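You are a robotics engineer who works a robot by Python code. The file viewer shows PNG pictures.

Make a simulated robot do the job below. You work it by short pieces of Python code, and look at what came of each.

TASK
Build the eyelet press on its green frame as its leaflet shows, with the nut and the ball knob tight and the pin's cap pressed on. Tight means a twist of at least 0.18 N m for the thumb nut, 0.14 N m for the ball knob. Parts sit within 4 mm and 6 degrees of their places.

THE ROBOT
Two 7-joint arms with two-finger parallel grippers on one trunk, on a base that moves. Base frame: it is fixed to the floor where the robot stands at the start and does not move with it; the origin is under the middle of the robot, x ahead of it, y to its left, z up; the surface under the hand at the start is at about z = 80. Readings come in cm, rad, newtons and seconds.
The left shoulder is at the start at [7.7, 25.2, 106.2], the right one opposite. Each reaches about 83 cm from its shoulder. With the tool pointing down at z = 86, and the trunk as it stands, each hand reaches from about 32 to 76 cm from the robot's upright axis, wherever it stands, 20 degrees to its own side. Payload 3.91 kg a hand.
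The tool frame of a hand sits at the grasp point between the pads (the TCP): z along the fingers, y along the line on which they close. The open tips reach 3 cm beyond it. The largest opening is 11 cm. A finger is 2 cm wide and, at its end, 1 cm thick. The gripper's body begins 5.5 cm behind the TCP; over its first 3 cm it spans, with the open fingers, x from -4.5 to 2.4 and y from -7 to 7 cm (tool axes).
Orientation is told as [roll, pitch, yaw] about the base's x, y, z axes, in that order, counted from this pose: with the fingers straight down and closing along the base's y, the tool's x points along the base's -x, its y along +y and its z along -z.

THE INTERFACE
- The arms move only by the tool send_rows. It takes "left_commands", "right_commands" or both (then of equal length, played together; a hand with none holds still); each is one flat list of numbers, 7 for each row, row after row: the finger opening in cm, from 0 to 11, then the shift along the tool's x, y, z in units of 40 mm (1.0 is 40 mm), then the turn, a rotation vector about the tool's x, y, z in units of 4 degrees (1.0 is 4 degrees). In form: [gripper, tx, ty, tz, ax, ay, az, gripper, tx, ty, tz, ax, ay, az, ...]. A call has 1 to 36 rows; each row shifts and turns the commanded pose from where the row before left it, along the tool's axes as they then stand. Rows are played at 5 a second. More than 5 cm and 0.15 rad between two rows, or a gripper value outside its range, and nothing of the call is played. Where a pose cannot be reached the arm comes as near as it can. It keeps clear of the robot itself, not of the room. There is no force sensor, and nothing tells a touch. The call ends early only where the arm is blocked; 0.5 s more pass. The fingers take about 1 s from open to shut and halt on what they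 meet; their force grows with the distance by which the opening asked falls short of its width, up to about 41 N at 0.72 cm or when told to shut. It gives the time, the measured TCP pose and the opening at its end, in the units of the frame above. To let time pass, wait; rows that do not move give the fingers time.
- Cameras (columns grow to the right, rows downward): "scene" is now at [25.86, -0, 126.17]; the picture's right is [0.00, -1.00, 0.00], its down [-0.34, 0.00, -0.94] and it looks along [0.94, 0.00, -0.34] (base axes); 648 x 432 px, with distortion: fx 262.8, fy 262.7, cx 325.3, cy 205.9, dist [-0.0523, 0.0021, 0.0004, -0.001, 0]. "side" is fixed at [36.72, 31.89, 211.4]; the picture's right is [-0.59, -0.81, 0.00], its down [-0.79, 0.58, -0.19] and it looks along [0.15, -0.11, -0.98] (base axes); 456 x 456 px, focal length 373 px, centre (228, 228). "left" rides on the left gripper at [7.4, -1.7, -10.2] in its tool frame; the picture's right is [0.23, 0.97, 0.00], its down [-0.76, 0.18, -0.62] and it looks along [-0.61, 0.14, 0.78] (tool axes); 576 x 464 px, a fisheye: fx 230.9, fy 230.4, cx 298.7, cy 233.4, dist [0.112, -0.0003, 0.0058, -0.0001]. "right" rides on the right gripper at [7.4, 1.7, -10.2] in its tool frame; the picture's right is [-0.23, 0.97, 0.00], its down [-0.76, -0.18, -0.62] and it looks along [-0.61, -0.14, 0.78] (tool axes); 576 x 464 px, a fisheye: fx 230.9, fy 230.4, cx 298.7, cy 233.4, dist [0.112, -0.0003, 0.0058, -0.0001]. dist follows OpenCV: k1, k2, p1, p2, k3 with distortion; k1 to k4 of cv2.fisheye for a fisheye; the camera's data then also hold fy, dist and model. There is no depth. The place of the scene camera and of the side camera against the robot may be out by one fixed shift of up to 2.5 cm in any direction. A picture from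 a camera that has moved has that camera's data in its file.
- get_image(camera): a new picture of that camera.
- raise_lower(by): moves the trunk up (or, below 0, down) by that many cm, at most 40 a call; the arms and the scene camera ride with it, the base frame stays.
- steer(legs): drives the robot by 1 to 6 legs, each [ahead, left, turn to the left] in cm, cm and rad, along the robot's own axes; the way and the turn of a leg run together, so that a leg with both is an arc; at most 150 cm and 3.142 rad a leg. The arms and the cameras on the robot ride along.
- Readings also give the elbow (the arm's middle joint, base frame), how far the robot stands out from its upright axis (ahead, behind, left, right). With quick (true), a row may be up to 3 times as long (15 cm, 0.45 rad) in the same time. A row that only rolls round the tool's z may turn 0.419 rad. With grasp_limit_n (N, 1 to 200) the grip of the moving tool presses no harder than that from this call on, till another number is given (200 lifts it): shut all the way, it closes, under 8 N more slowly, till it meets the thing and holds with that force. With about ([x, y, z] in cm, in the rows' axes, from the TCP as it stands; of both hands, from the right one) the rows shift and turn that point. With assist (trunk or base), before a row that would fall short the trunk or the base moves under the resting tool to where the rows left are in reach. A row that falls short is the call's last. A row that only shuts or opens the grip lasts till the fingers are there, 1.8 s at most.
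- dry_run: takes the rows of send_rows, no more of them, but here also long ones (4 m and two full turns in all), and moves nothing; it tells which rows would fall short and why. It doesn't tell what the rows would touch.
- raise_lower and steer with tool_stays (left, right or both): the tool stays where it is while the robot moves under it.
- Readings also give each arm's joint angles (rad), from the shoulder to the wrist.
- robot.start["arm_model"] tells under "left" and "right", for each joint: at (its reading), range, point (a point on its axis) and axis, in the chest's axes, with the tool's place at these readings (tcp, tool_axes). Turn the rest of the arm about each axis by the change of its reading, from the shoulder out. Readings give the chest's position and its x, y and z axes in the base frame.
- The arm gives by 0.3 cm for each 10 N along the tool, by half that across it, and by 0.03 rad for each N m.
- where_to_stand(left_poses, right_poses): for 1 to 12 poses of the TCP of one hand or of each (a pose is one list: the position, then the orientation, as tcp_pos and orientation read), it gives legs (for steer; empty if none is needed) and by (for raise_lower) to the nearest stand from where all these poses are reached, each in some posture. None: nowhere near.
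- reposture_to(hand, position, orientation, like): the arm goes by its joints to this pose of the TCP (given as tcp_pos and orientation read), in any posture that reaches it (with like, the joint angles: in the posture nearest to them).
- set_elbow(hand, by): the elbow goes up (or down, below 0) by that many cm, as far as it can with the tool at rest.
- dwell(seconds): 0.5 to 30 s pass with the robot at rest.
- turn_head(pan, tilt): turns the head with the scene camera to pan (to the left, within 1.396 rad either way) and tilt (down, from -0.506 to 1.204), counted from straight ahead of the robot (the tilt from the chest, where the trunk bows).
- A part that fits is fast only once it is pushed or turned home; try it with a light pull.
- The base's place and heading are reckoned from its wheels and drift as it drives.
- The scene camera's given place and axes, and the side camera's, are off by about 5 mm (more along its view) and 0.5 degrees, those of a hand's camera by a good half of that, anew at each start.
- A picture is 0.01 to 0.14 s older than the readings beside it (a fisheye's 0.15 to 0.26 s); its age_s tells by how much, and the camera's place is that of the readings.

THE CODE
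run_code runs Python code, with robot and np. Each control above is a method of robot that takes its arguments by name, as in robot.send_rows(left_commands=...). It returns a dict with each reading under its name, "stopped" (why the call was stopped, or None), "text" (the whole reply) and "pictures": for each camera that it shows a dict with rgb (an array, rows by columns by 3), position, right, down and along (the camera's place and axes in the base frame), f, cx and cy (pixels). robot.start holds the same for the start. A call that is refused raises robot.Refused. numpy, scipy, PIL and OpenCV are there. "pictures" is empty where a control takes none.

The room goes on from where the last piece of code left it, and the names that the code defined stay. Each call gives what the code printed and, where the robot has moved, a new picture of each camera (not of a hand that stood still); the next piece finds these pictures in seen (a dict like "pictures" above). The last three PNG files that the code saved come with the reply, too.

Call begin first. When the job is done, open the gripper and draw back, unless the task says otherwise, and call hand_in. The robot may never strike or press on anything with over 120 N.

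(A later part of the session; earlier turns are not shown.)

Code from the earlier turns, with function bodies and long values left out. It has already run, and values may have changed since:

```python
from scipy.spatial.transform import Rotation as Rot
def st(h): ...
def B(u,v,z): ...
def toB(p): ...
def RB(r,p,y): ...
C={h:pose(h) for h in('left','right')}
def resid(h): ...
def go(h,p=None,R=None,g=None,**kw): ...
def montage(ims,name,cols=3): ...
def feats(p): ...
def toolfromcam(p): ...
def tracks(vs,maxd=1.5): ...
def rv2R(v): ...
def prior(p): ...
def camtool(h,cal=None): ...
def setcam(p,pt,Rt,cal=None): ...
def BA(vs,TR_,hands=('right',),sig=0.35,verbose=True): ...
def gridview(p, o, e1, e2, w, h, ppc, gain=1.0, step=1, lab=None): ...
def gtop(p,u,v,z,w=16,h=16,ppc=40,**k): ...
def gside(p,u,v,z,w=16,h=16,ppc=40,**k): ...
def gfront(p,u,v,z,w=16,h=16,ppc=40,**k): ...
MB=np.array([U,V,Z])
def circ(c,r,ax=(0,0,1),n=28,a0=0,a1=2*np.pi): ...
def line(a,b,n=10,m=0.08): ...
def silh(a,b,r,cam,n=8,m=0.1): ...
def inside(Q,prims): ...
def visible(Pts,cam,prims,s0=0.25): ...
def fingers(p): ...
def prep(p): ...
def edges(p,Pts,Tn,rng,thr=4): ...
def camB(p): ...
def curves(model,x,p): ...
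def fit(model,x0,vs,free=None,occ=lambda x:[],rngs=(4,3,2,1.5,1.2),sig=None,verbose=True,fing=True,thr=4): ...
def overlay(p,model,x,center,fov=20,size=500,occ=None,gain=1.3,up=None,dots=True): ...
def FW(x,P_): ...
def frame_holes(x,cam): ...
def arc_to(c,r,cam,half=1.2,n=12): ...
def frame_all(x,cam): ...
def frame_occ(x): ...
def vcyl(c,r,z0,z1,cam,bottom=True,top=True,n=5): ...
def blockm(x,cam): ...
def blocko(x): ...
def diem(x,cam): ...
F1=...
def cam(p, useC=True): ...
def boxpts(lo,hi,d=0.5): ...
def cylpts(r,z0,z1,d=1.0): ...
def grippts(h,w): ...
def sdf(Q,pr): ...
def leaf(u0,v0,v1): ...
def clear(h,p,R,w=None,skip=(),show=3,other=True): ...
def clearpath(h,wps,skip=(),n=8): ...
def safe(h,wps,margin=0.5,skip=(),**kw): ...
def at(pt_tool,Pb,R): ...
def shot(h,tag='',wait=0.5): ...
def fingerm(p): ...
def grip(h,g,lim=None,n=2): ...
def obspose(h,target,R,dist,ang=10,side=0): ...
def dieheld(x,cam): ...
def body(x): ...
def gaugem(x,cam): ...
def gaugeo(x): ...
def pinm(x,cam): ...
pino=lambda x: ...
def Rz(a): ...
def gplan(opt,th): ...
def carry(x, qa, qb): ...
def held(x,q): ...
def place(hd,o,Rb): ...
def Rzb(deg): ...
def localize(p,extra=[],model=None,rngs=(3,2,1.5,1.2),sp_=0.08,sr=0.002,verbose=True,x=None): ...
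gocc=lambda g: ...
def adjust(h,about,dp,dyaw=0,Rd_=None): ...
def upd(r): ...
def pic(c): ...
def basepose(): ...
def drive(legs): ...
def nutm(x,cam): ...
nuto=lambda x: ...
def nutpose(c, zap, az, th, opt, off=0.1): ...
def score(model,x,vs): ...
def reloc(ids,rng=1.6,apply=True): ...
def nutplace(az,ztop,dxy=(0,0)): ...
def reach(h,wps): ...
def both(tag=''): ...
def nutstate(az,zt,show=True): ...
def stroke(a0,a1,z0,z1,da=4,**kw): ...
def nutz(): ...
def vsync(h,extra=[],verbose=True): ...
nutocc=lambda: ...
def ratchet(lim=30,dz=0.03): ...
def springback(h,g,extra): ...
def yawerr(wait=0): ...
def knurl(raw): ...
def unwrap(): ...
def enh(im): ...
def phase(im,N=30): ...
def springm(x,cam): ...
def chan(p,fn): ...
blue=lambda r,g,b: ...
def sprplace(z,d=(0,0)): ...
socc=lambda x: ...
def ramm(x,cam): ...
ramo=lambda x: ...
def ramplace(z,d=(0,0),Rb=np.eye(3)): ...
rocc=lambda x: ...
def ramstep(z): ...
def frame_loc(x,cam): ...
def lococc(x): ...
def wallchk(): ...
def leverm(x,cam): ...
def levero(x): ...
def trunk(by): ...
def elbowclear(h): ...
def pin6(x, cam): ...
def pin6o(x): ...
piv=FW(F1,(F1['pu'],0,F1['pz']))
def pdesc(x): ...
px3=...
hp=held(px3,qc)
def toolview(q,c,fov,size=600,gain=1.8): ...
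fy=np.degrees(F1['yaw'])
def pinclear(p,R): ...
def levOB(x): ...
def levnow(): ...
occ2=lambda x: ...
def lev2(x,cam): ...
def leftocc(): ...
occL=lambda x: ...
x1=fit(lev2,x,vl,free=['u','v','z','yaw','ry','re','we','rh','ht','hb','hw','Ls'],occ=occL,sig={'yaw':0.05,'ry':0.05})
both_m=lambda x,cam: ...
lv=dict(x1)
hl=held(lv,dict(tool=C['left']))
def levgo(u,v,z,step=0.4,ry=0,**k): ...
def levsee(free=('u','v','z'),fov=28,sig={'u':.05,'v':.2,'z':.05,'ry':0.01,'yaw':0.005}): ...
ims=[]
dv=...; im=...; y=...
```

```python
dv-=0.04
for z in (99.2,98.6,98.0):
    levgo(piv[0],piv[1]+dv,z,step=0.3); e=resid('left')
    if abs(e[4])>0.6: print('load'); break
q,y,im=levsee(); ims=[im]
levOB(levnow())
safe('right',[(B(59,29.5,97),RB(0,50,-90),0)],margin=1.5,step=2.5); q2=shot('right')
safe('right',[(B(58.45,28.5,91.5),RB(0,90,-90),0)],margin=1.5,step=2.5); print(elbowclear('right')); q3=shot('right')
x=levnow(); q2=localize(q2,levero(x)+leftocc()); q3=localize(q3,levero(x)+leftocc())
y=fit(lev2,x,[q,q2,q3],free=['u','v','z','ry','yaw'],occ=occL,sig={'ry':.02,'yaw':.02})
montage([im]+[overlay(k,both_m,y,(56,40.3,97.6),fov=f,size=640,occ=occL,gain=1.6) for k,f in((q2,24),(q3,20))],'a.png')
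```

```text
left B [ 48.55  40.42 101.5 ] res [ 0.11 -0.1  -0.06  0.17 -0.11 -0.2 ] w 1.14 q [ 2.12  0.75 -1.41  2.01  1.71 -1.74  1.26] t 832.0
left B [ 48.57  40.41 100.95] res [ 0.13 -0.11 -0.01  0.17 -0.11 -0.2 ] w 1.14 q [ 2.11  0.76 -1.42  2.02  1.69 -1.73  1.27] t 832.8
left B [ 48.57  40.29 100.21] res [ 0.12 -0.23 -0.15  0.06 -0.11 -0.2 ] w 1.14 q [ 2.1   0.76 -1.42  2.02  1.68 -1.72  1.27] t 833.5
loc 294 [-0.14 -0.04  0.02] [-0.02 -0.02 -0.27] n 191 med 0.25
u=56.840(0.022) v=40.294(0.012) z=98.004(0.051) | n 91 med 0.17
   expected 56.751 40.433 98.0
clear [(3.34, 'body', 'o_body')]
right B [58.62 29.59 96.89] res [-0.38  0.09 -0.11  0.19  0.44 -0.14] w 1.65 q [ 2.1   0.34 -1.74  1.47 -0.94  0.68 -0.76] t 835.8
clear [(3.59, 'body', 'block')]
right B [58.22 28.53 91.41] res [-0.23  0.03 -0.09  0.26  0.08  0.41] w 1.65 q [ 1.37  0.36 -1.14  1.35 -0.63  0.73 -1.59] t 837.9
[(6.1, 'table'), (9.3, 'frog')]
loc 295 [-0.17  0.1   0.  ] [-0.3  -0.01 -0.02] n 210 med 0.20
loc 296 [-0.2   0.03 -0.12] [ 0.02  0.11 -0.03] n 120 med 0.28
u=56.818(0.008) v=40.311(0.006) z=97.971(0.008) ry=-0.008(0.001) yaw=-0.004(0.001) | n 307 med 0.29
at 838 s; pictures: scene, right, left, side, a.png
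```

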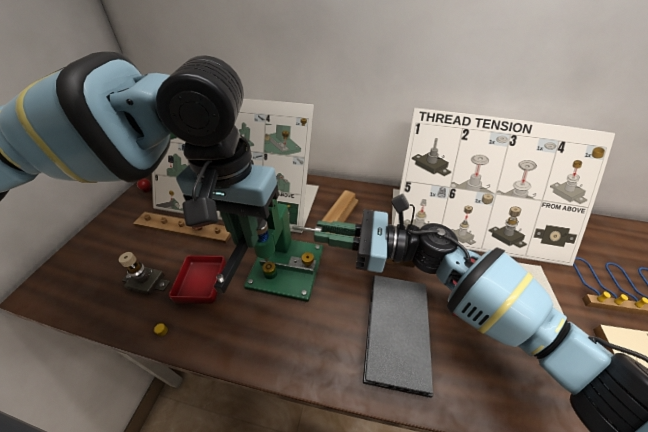

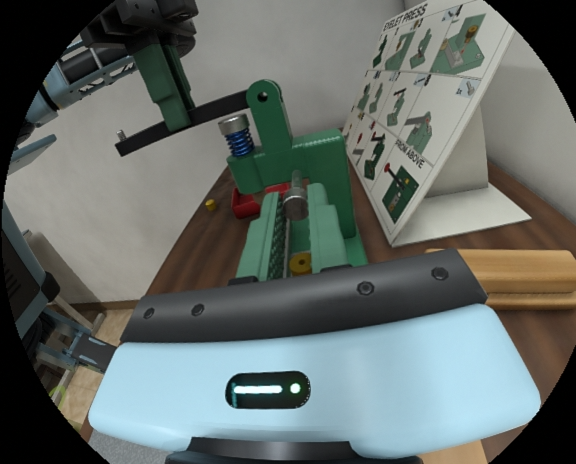

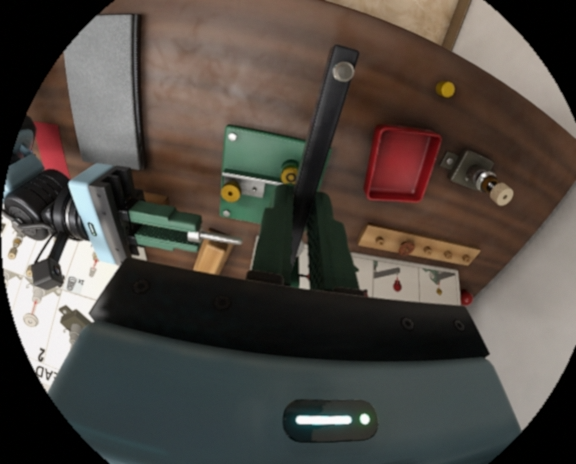

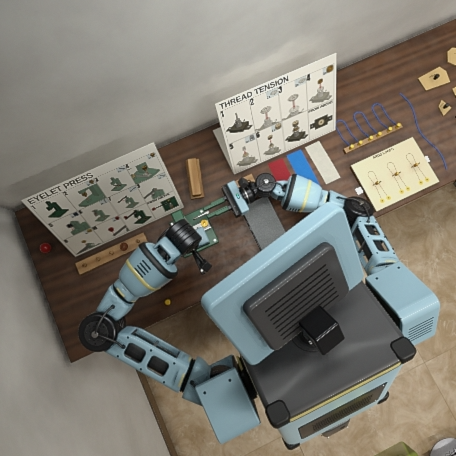

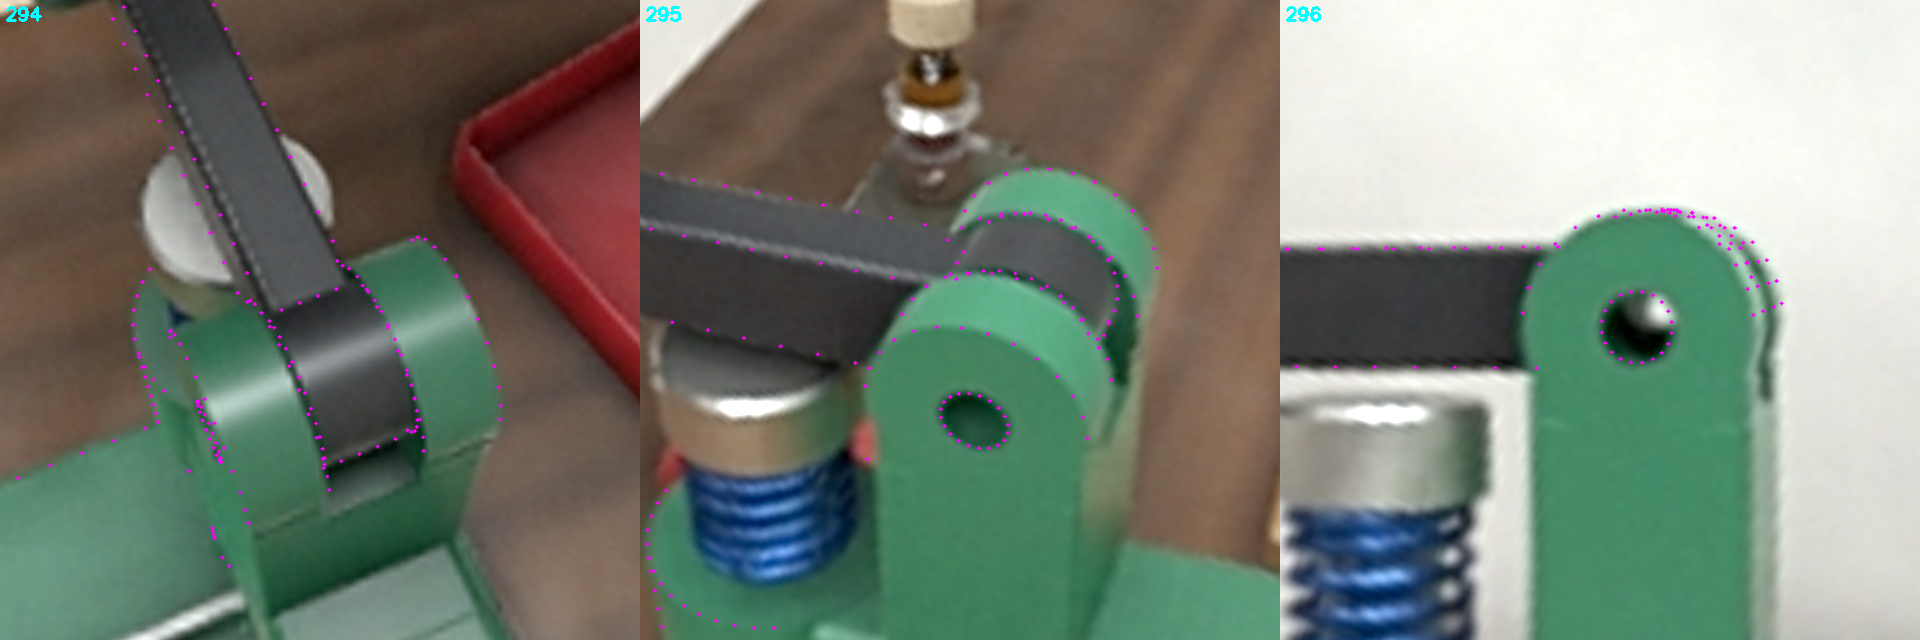

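```python
safe('right',[(B(55.1,28.5,90.4),RB(0,90,-90),0)],margin=1.5,step=2.5); print(elbowclear('right'))
du=-0.07; dz=0.03
levgo(piv[0]+du,piv[1]+dv,piv[2]+dz,step=0.2)
def sidesee():
    x=levnow(); q=localize(shot('right'),levero(x)+leftocc()); x['v']=40.3
    y=fit(lev2,x,[q],free=['u','z','ry'],occ=occL,sig={'ry':.02}); print('cam',camB(q))
    return q,y,[overlay(q,both_m,y,(55.5,40.3,97.4),fov=20,size=640,occ=occL,gain=1.3),overlay(q,None,y,tuple(piv),fov=7,size=640,gain=1.1)]
q,y,ims=sidesee(); montage(ims,'a.png',2)
```

```text
clear [(3.59, 'body', 'block')]
right B [54.62 28.64 90.35] res [-0.48  0.14 -0.05  0.05  0.09  0.35] w 1.65 q [ 1.32  0.42 -1.17  1.49 -0.64  0.65 -1.59] t 839.3
[(5.2, 'table'), (7.5, 'frog')]
left B [48.56 40.4  99.88] res [ 0.19 -0.12 -0.12 -0.12 -0.11  0.26] w 1.14 q [ 2.09  0.76 -1.42  2.02  1.67 -1.72  1.27] t 839.8
loc 297 [-0.19  0.05 -0.07] [-0.01  0.27  0.  ] n 122 med 0.37
u=56.720(0.028) z=97.664(0.016) ry=-0.005(0.002) | n 89 med 0.34
cam [56.69 18.4  97.73]
at 840 s; pictures: scene, right, left, side, a.png
```

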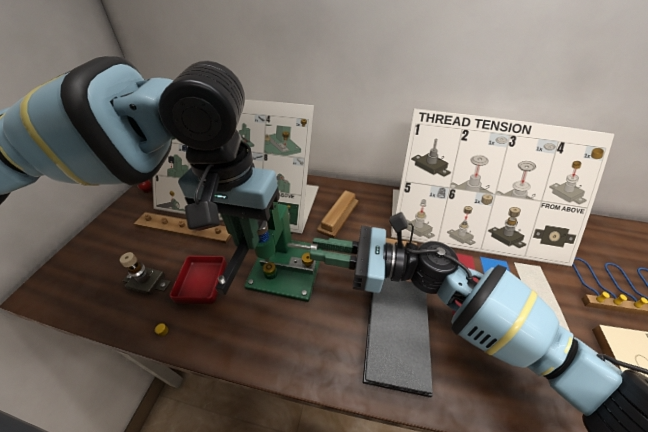

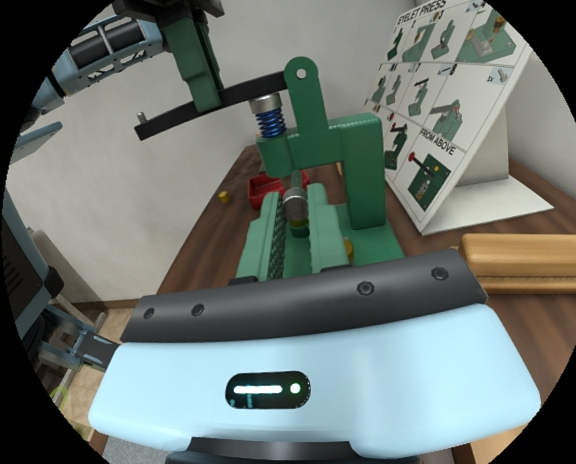

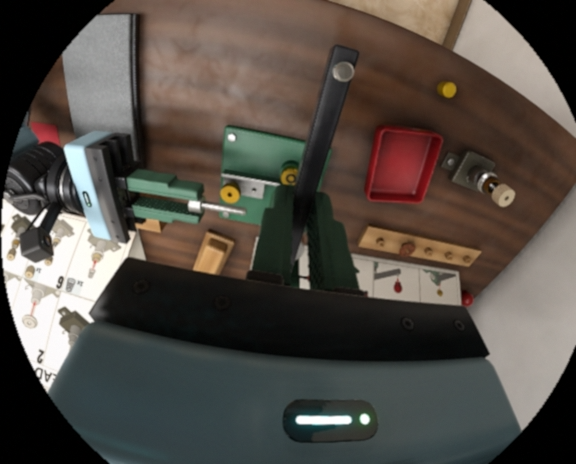

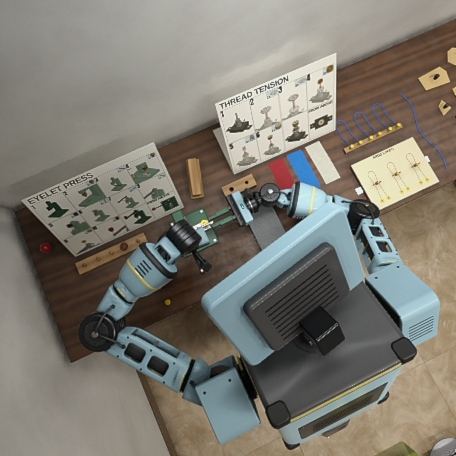

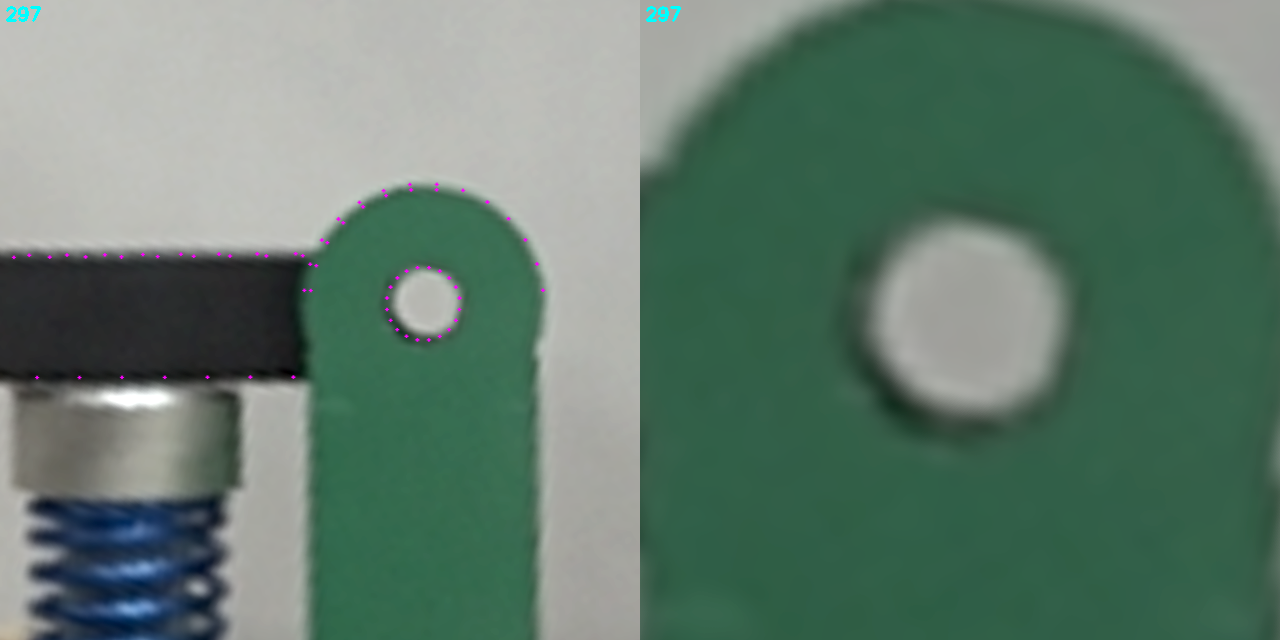

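```python
du-=0.06; dz-=0.07
levgo(piv[0]+du,piv[1]+dv,piv[2]+dz,step=0.2)
q,y,ims=sidesee()
vsync('right',levero(levnow())+leftocc())
av=Rzb(fy)@np.array([0,1.,0]); print(av)
RR=RB(0,90,-90+fy)
def pingo(s,du_=0,dz_=0,step=1.0,**k):
    # s: position of the pin's tip along the pivot's axis, from the fork's middle
    o=piv+av*(s-5.7)+np.array([du_,0,dz_]); return go('right',at(hp[0],o,RR),RR,step=step,**k)
o=piv+av*(-3.2-5.7); pR=at(hp[0],o,RR); print(toB(pR))
safe('right',[(B(56.7,28.3,97.6),RR,0),(pR,RR,0)],margin=1.5,step=2)
qr,ql=both()
montage(ims,'a.png',2)
```

```text
left B [ 48.37  40.27 100.  ] res [ 0.05 -0.25  0.07 -0.12 -0.17  0.09] w 1.14 q [ 2.09  0.76 -1.42  2.03  1.67 -1.71  1.27] t 840.7
loc 298 [-0.19  0.03 -0.07] [0.01 0.28 0.01] n 118 med 0.37
u=56.675(0.025) z=97.613(0.018) ry=-0.005(0.002) | n 87 med 0.36
cam [56.67 18.37 97.72]
vsync right [-0.41  0.08 -0.07] [0.12 0.21 0.18] loc-meas [ 0.02 -0.03 -0.07]
[0.01 1.   0.  ]
[56.63 29.45 97.61]
clear [(4.4, 'body', 'mat'), (6.14, 'finger', 'fork')]
right B [56.77 29.59 97.48] res [ 0.14  0.15 -0.13 -0.02  0.22 -0.23] w 1.65 q [ 1.47  0.42 -1.19  1.54 -0.66  0.58 -1.41] t 843.1
at 844 s; pictures: scene, right, side, a.png
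```

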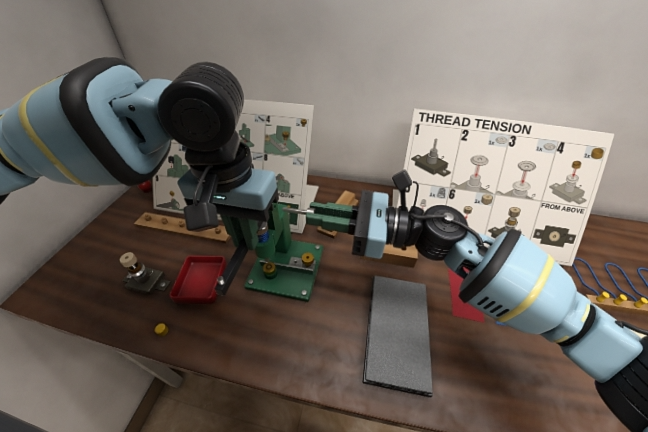

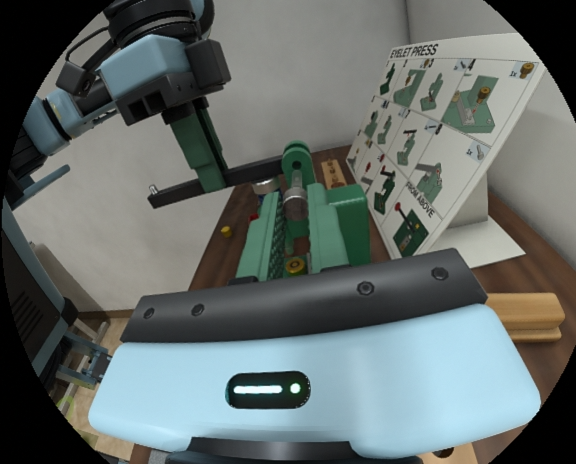

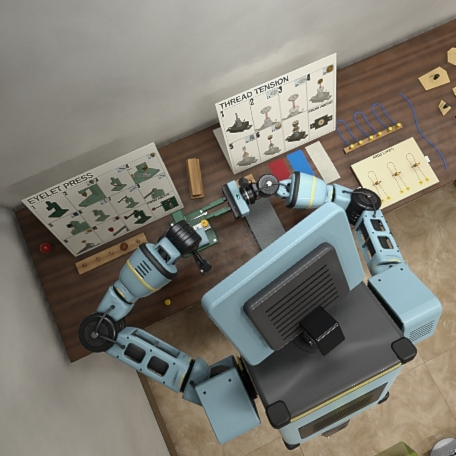

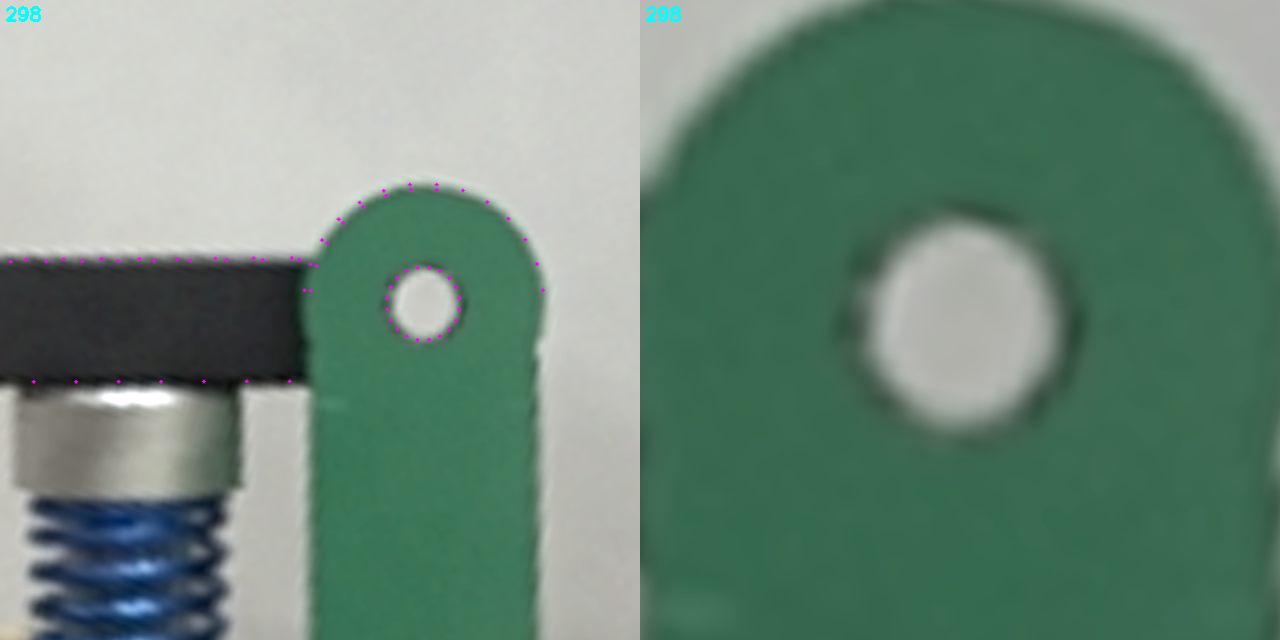

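```python
def pinnow(tool=None):
    p,R=tool or C['right']; o=MB@(p+R@hp[0]); e=Rot.from_matrix(MB@R@hp[1]).as_euler('xyz'); y=dict(px3); y.update(u=o[0],v=o[1],z=o[2],rx=e[0],ry=e[1],yaw=e[2]); return y
def pinsee(q=None,fov=14):
    q=q or shot('right'); x=pinnow(); q=localize(q,levero(levnow())+leftocc()+pin6o(x)); x=pinnow(q['tool'])
    w,Rm=body(x); tip=w(0,0,5.7); d=Rzb(fy).T@(tip-piv); print('tip rel',d,'axis',Rzb(fy).T@Rm[:,2])
    m=lambda x,cam:pin6(x,cam)+[circ(w(0,0,5.55),0.37,Rm[:,2],16)]+frame_loc(F1,cam)
    return q,[overlay(q,m,x,tuple(piv-av*2.5),fov=fov,size=640,gain=1.3,occ=lambda x:pin6o(x)+lococc(F1)),overlay(q,None,x,tuple(piv-av*2.5),fov=fov,size=640,gain=1.3)]
q,ims=pinsee(qr)
pingo(-1.95,step=0.6)
q,im2=pinsee()
montage(ims+im2,'a.png',2)
```

```text
loc 300 [ 0.03 -0.07 -0.06] [-0.14  0.01  0.  ] n 151 med 0.18
tip rel [ 0.02 -3.22 -0.11] axis [-0.    1.   -0.01]
right B [56.89 30.69 97.51] res [ 0.25 -0.01 -0.1  -0.02  0.22 -0.35] w 1.65 q [ 1.48  0.39 -1.2   1.52 -0.67  0.57 -1.41] t 844.5
loc 302 [ 0.04 -0.16  0.05] [-0.06  0.04 -0.  ] n 125 med 0.18
tip rel [ 0.12 -2.11 -0.03] axis [-0.    1.   -0.01]
at 845 s; pictures: scene, right, side, a.png
```

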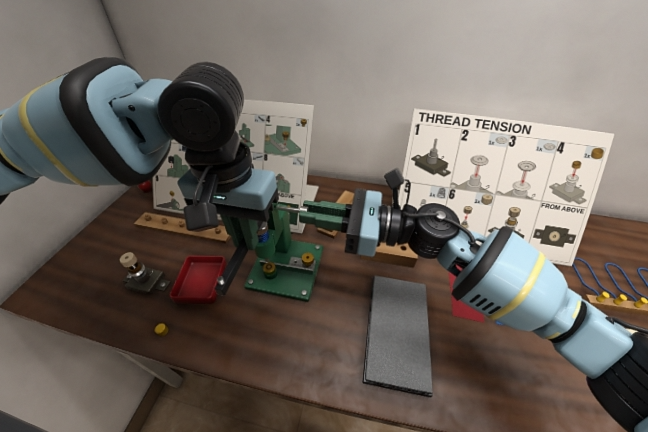

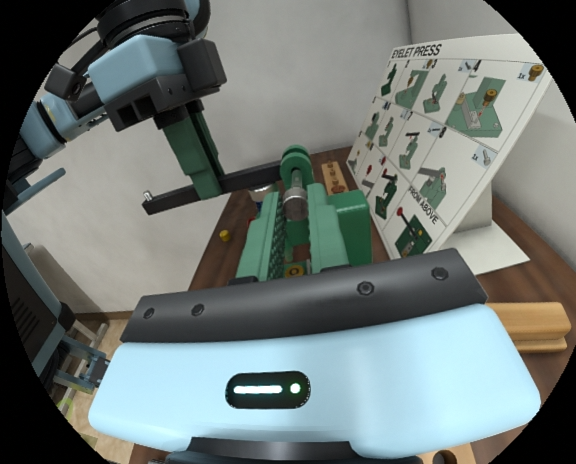

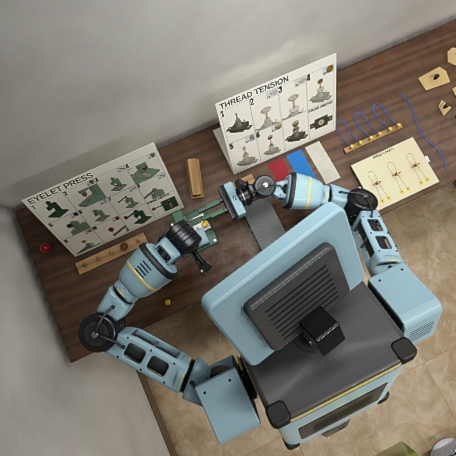

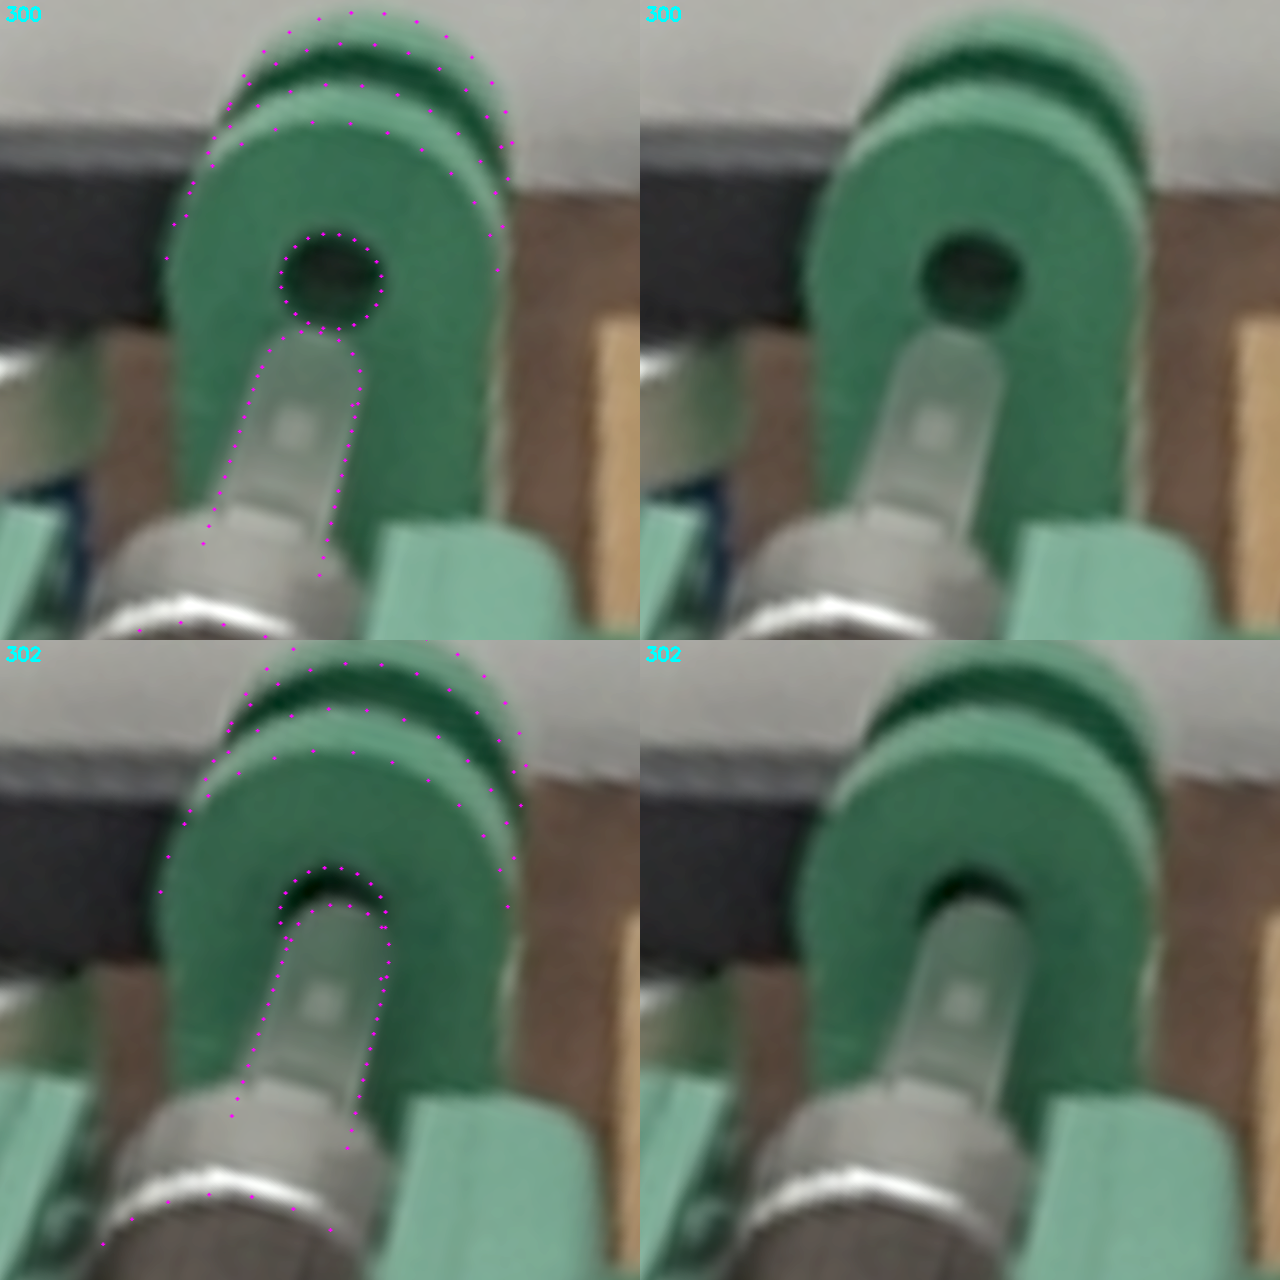

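```python
pu,pz=-0.12,0.04
pingo(-1.75,pu,pz,step=0.3)
q,ims=pinsee()
montage(ims,'a.png',2)
```

```text
right B [56.56 30.85 97.68] res [ 0.03 -0.05  0.03 -0.    0.22 -0.35] w 1.65 q [ 1.48  0.39 -1.2   1.52 -0.67  0.56 -1.4 ] t 845.4
loc 303 [ 0.08 -0.14 -0.03] [-0.03  0.01 -0.01] n 113 med 0.14
tip rel [-0.02 -1.93 -0.05] axis [-0.    1.   -0.01]
at 846 s; pictures: scene, side, a.png
```

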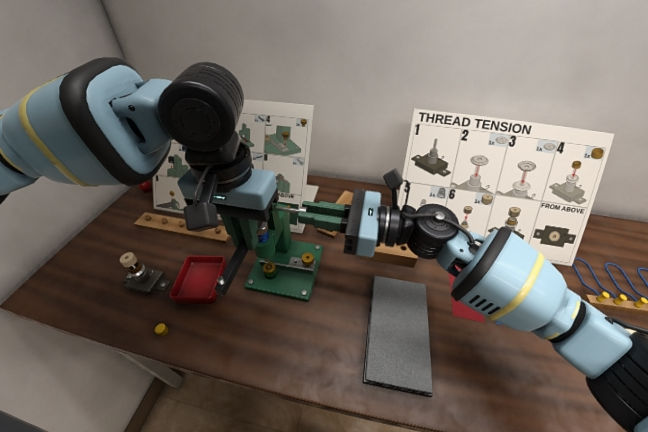

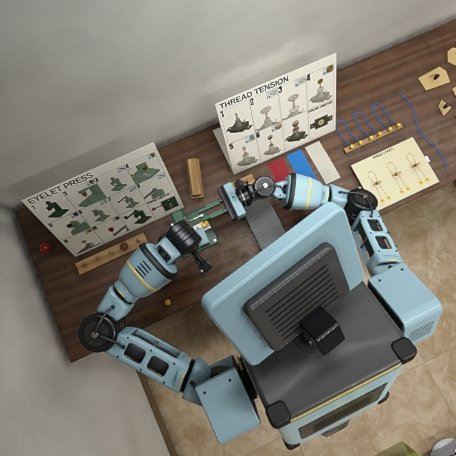

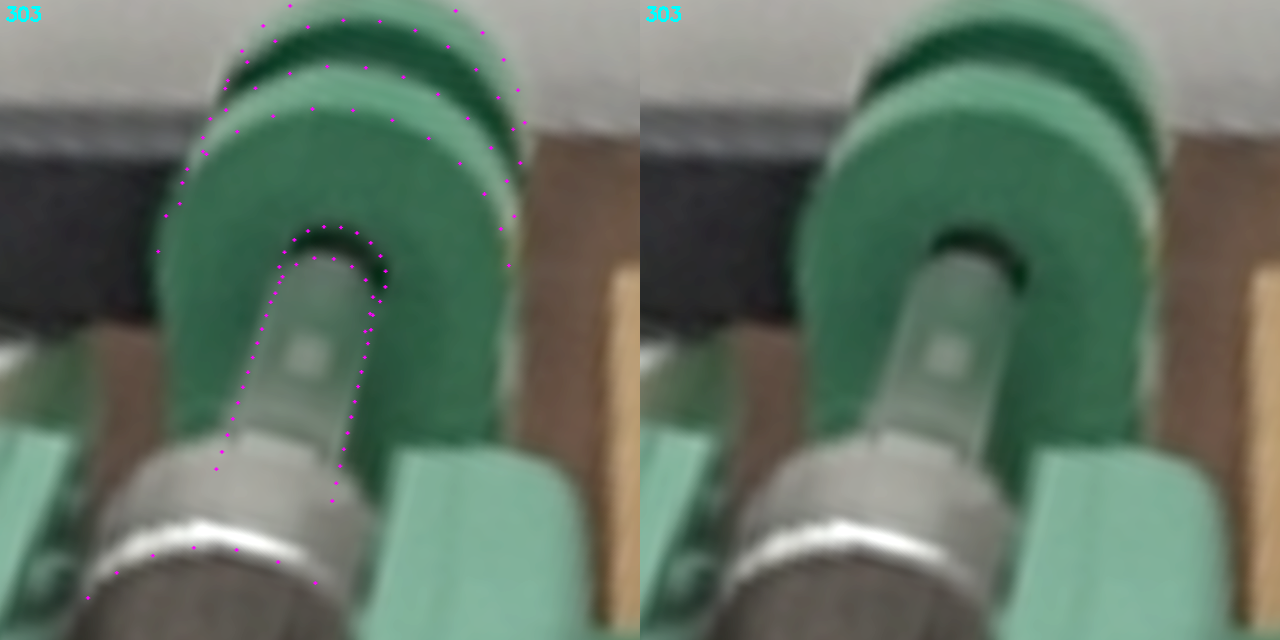

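```python
pu,pz=-0.11,0.08
ims=[]
for s in(-1.45,-1.15,-0.8):
    pingo(s,pu,pz,step=0.15)
    q,im=pinsee(); ims.append(im[0])
    w,_=body(pinnow(q['tool'])); lag=s-(Rzb(fy).T@(w(0,0,5.7)-piv))[1]; print('lag',round(lag,2),'left',resid('left'))
    if lag>0.33: break
montage(ims,'a.png',3)
```

```text
right B [56.65 31.23 97.67] res [ 0.11  0.04 -0.02 -0.02  0.16 -0.35] w 1.65 q [ 1.48  0.38 -1.2   1.51 -0.67  0.56 -1.4 ] t 846.7
loc 304 [ 0.09 -0.16  0.02] [-0.01 -0.01  0.  ] n 103 med 0.17
tip rel [ 0.03 -1.61  0.05] axis [-0.    1.   -0.01]
lag 0.16 left [ 0.05 -0.24  0.07 -0.12 -0.05  0.09]
right B [56.62 31.54 97.62] res [ 0.08  0.05 -0.07 -0.03  0.22 -0.18] w 1.65 q [ 1.49  0.37 -1.2   1.51 -0.68  0.56 -1.4 ] t 847.9
loc 305 [ 0.08 -0.14  0.02] [-0.01  0.01  0.01] n 93 med 0.16
tip rel [ 0.   -1.31  0.02] axis [-0.    1.   -0.01]
lag 0.16 left [ 0.05 -0.24  0.07 -0.12 -0.05  0.09]
right B [56.73 31.68 97.6 ] res [ 0.19 -0.17 -0.09  0.    0.16 -0.06] w 1.65 q [ 1.49  0.37 -1.21  1.5  -0.68  0.56 -1.4 ] t 849.2
loc 306 [ 0.05 -0.13 -0.  ] [-0.03 -0.    0.01] n 78 med 0.19
tip rel [ 0.01 -0.99 -0.03] axis [-0.    1.   -0.01]
lag 0.19 left [ 0.05 -0.24  0.07 -0.12 -0.05  0.09]
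at 850 s; pictures: scene, right, side, a.png
```

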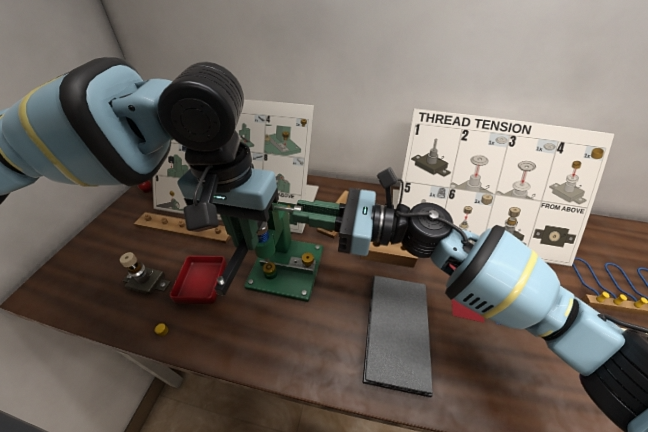

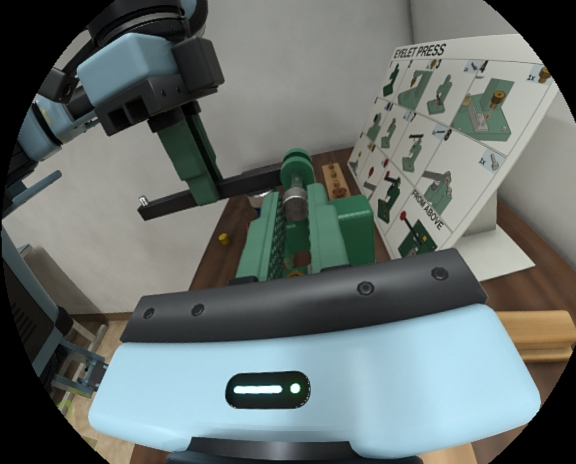

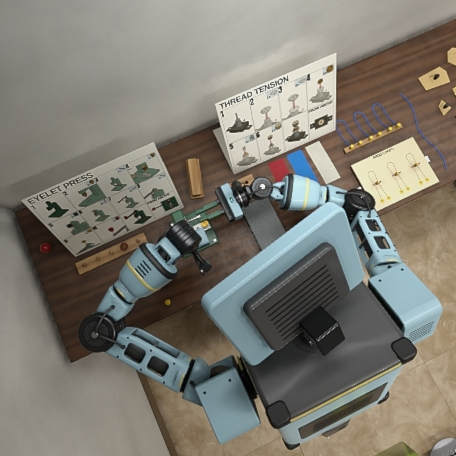

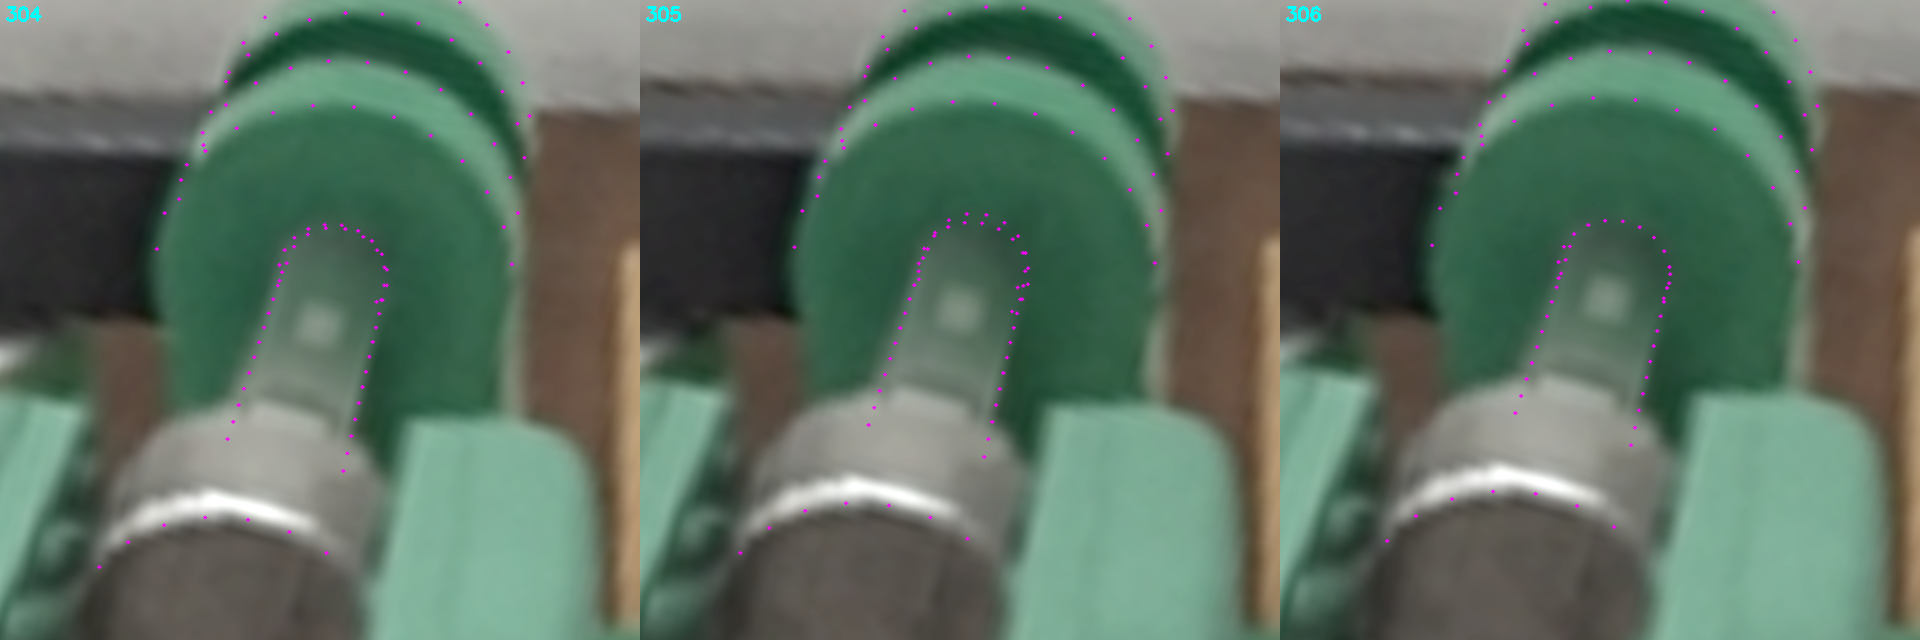

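```python
ims=[]
for s in(-0.5,-0.2,0.15,0.55,0.85,1.15):
    pingo(s,pu,pz,step=0.15)
    q,im=pinsee(); ims.append(im[0])
    w,_=body(pinnow(q['tool'])); lag=s-(Rzb(fy).T@(w(0,0,5.7)-piv))[1]; print('lag',round(lag,2),'left',resid('left'))
    if lag>0.36: break
montage(ims,'a.png',3)
```

```text
right B [56.61 32.26 97.61] res [ 0.06  0.11 -0.08 -0.03  0.22 -0.23] w 1.65 q [ 1.49  0.36 -1.21  1.5  -0.68  0.55 -1.4 ] t 850.4
loc 307 [ 0.05 -0.16 -0.01] [-0.03 -0.    0.01] n 74 med 0.19
tip rel [-0.01 -0.66  0.  ] axis [-0.    1.   -0.01]
lag 0.16 left [ 0.05 -0.24  0.07 -0.12 -0.05  0.09]
right B [56.64 32.56 97.68] res [ 0.09  0.11 -0.01  0.08  0.2  -0.35] w 1.65 q [ 1.49  0.35 -1.21  1.5  -0.68  0.55 -1.4 ] t 852.3
loc 308 [ 0.07 -0.03 -0.06] [-0.02  0.    0.01] n 67 med 0.25
tip rel [-0.01 -0.17 -0.04] axis [-0.  1. -0.]
lag -0.03 left [ 0.05 -0.25  0.07 -0.12 -0.05  0.09]
right B [56.67 32.75 97.66] res [ 0.12 -0.05 -0.03  0.05  0.15 -0.06] w 1.65 q [ 1.49  0.34 -1.21  1.49 -0.69  0.55 -1.4 ] t 853.7
loc 309 [ 0.06 -0.03 -0.06] [-0.04 -0.    0.02] n 67 med 0.22
tip rel [-0.01  0.11 -0.04] axis [-0.    1.   -0.01]
lag 0.04 left [ 0.06 -0.25  0.07 -0.12 -0.05  0.09]
right B [56.69 33.25 97.55] res [ 0.14  0.06 -0.14  0.05  0.15 -0.12] w 1.65 q [ 1.5   0.33 -1.23  1.48 -0.66  0.54 -1.42] t 855.0
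loc 310 [ 0.03 -0.02  0.  ] [-0.03  0.01  0.02] n 68 med 0.21
tip rel [-0.    0.57 -0.04] axis [-0.  1. -0.]
lag -0.02 left [ 0.06 -0.25  0.07 -0.12 -0.05  0.09]
right B [56.69 33.54 97.54] res [ 0.13  0.04 -0.15  0.03  0.16 -0.06] w 1.65 q [ 1.5   0.33 -1.23  1.48 -0.66  0.53 -1.41] t 856.2
loc 311 [ 0.06 -0.01 -0.04] [-0.01 -0.    0.01] n 62 med 0.18
tip rel [-0.01  0.85 -0.05] axis [-0.    1.   -0.01]
lag -0.0 left [ 0.06 -0.25  0.07 -0.12 -0.05  0.09]
right B [56.74 33.9  97.71] res [0.18 0.11 0.02 0.05 0.15 0.05] w 1.65 q [ 1.51  0.32 -1.23  1.47 -0.66  0.53 -1.41] t 857.3
loc 312 [ 0.03 -0.02 -0.07] [-0.03 -0.    0.01] n 62 med 0.16
tip rel [-0.01  1.19 -0.04] axis [-0.    1.   -0.01]
lag -0.04 left [ 0.06 -0.25  0.07 -0.12 -0.05  0.09]
at 858 s; pictures: scene, right, side, a.png
```

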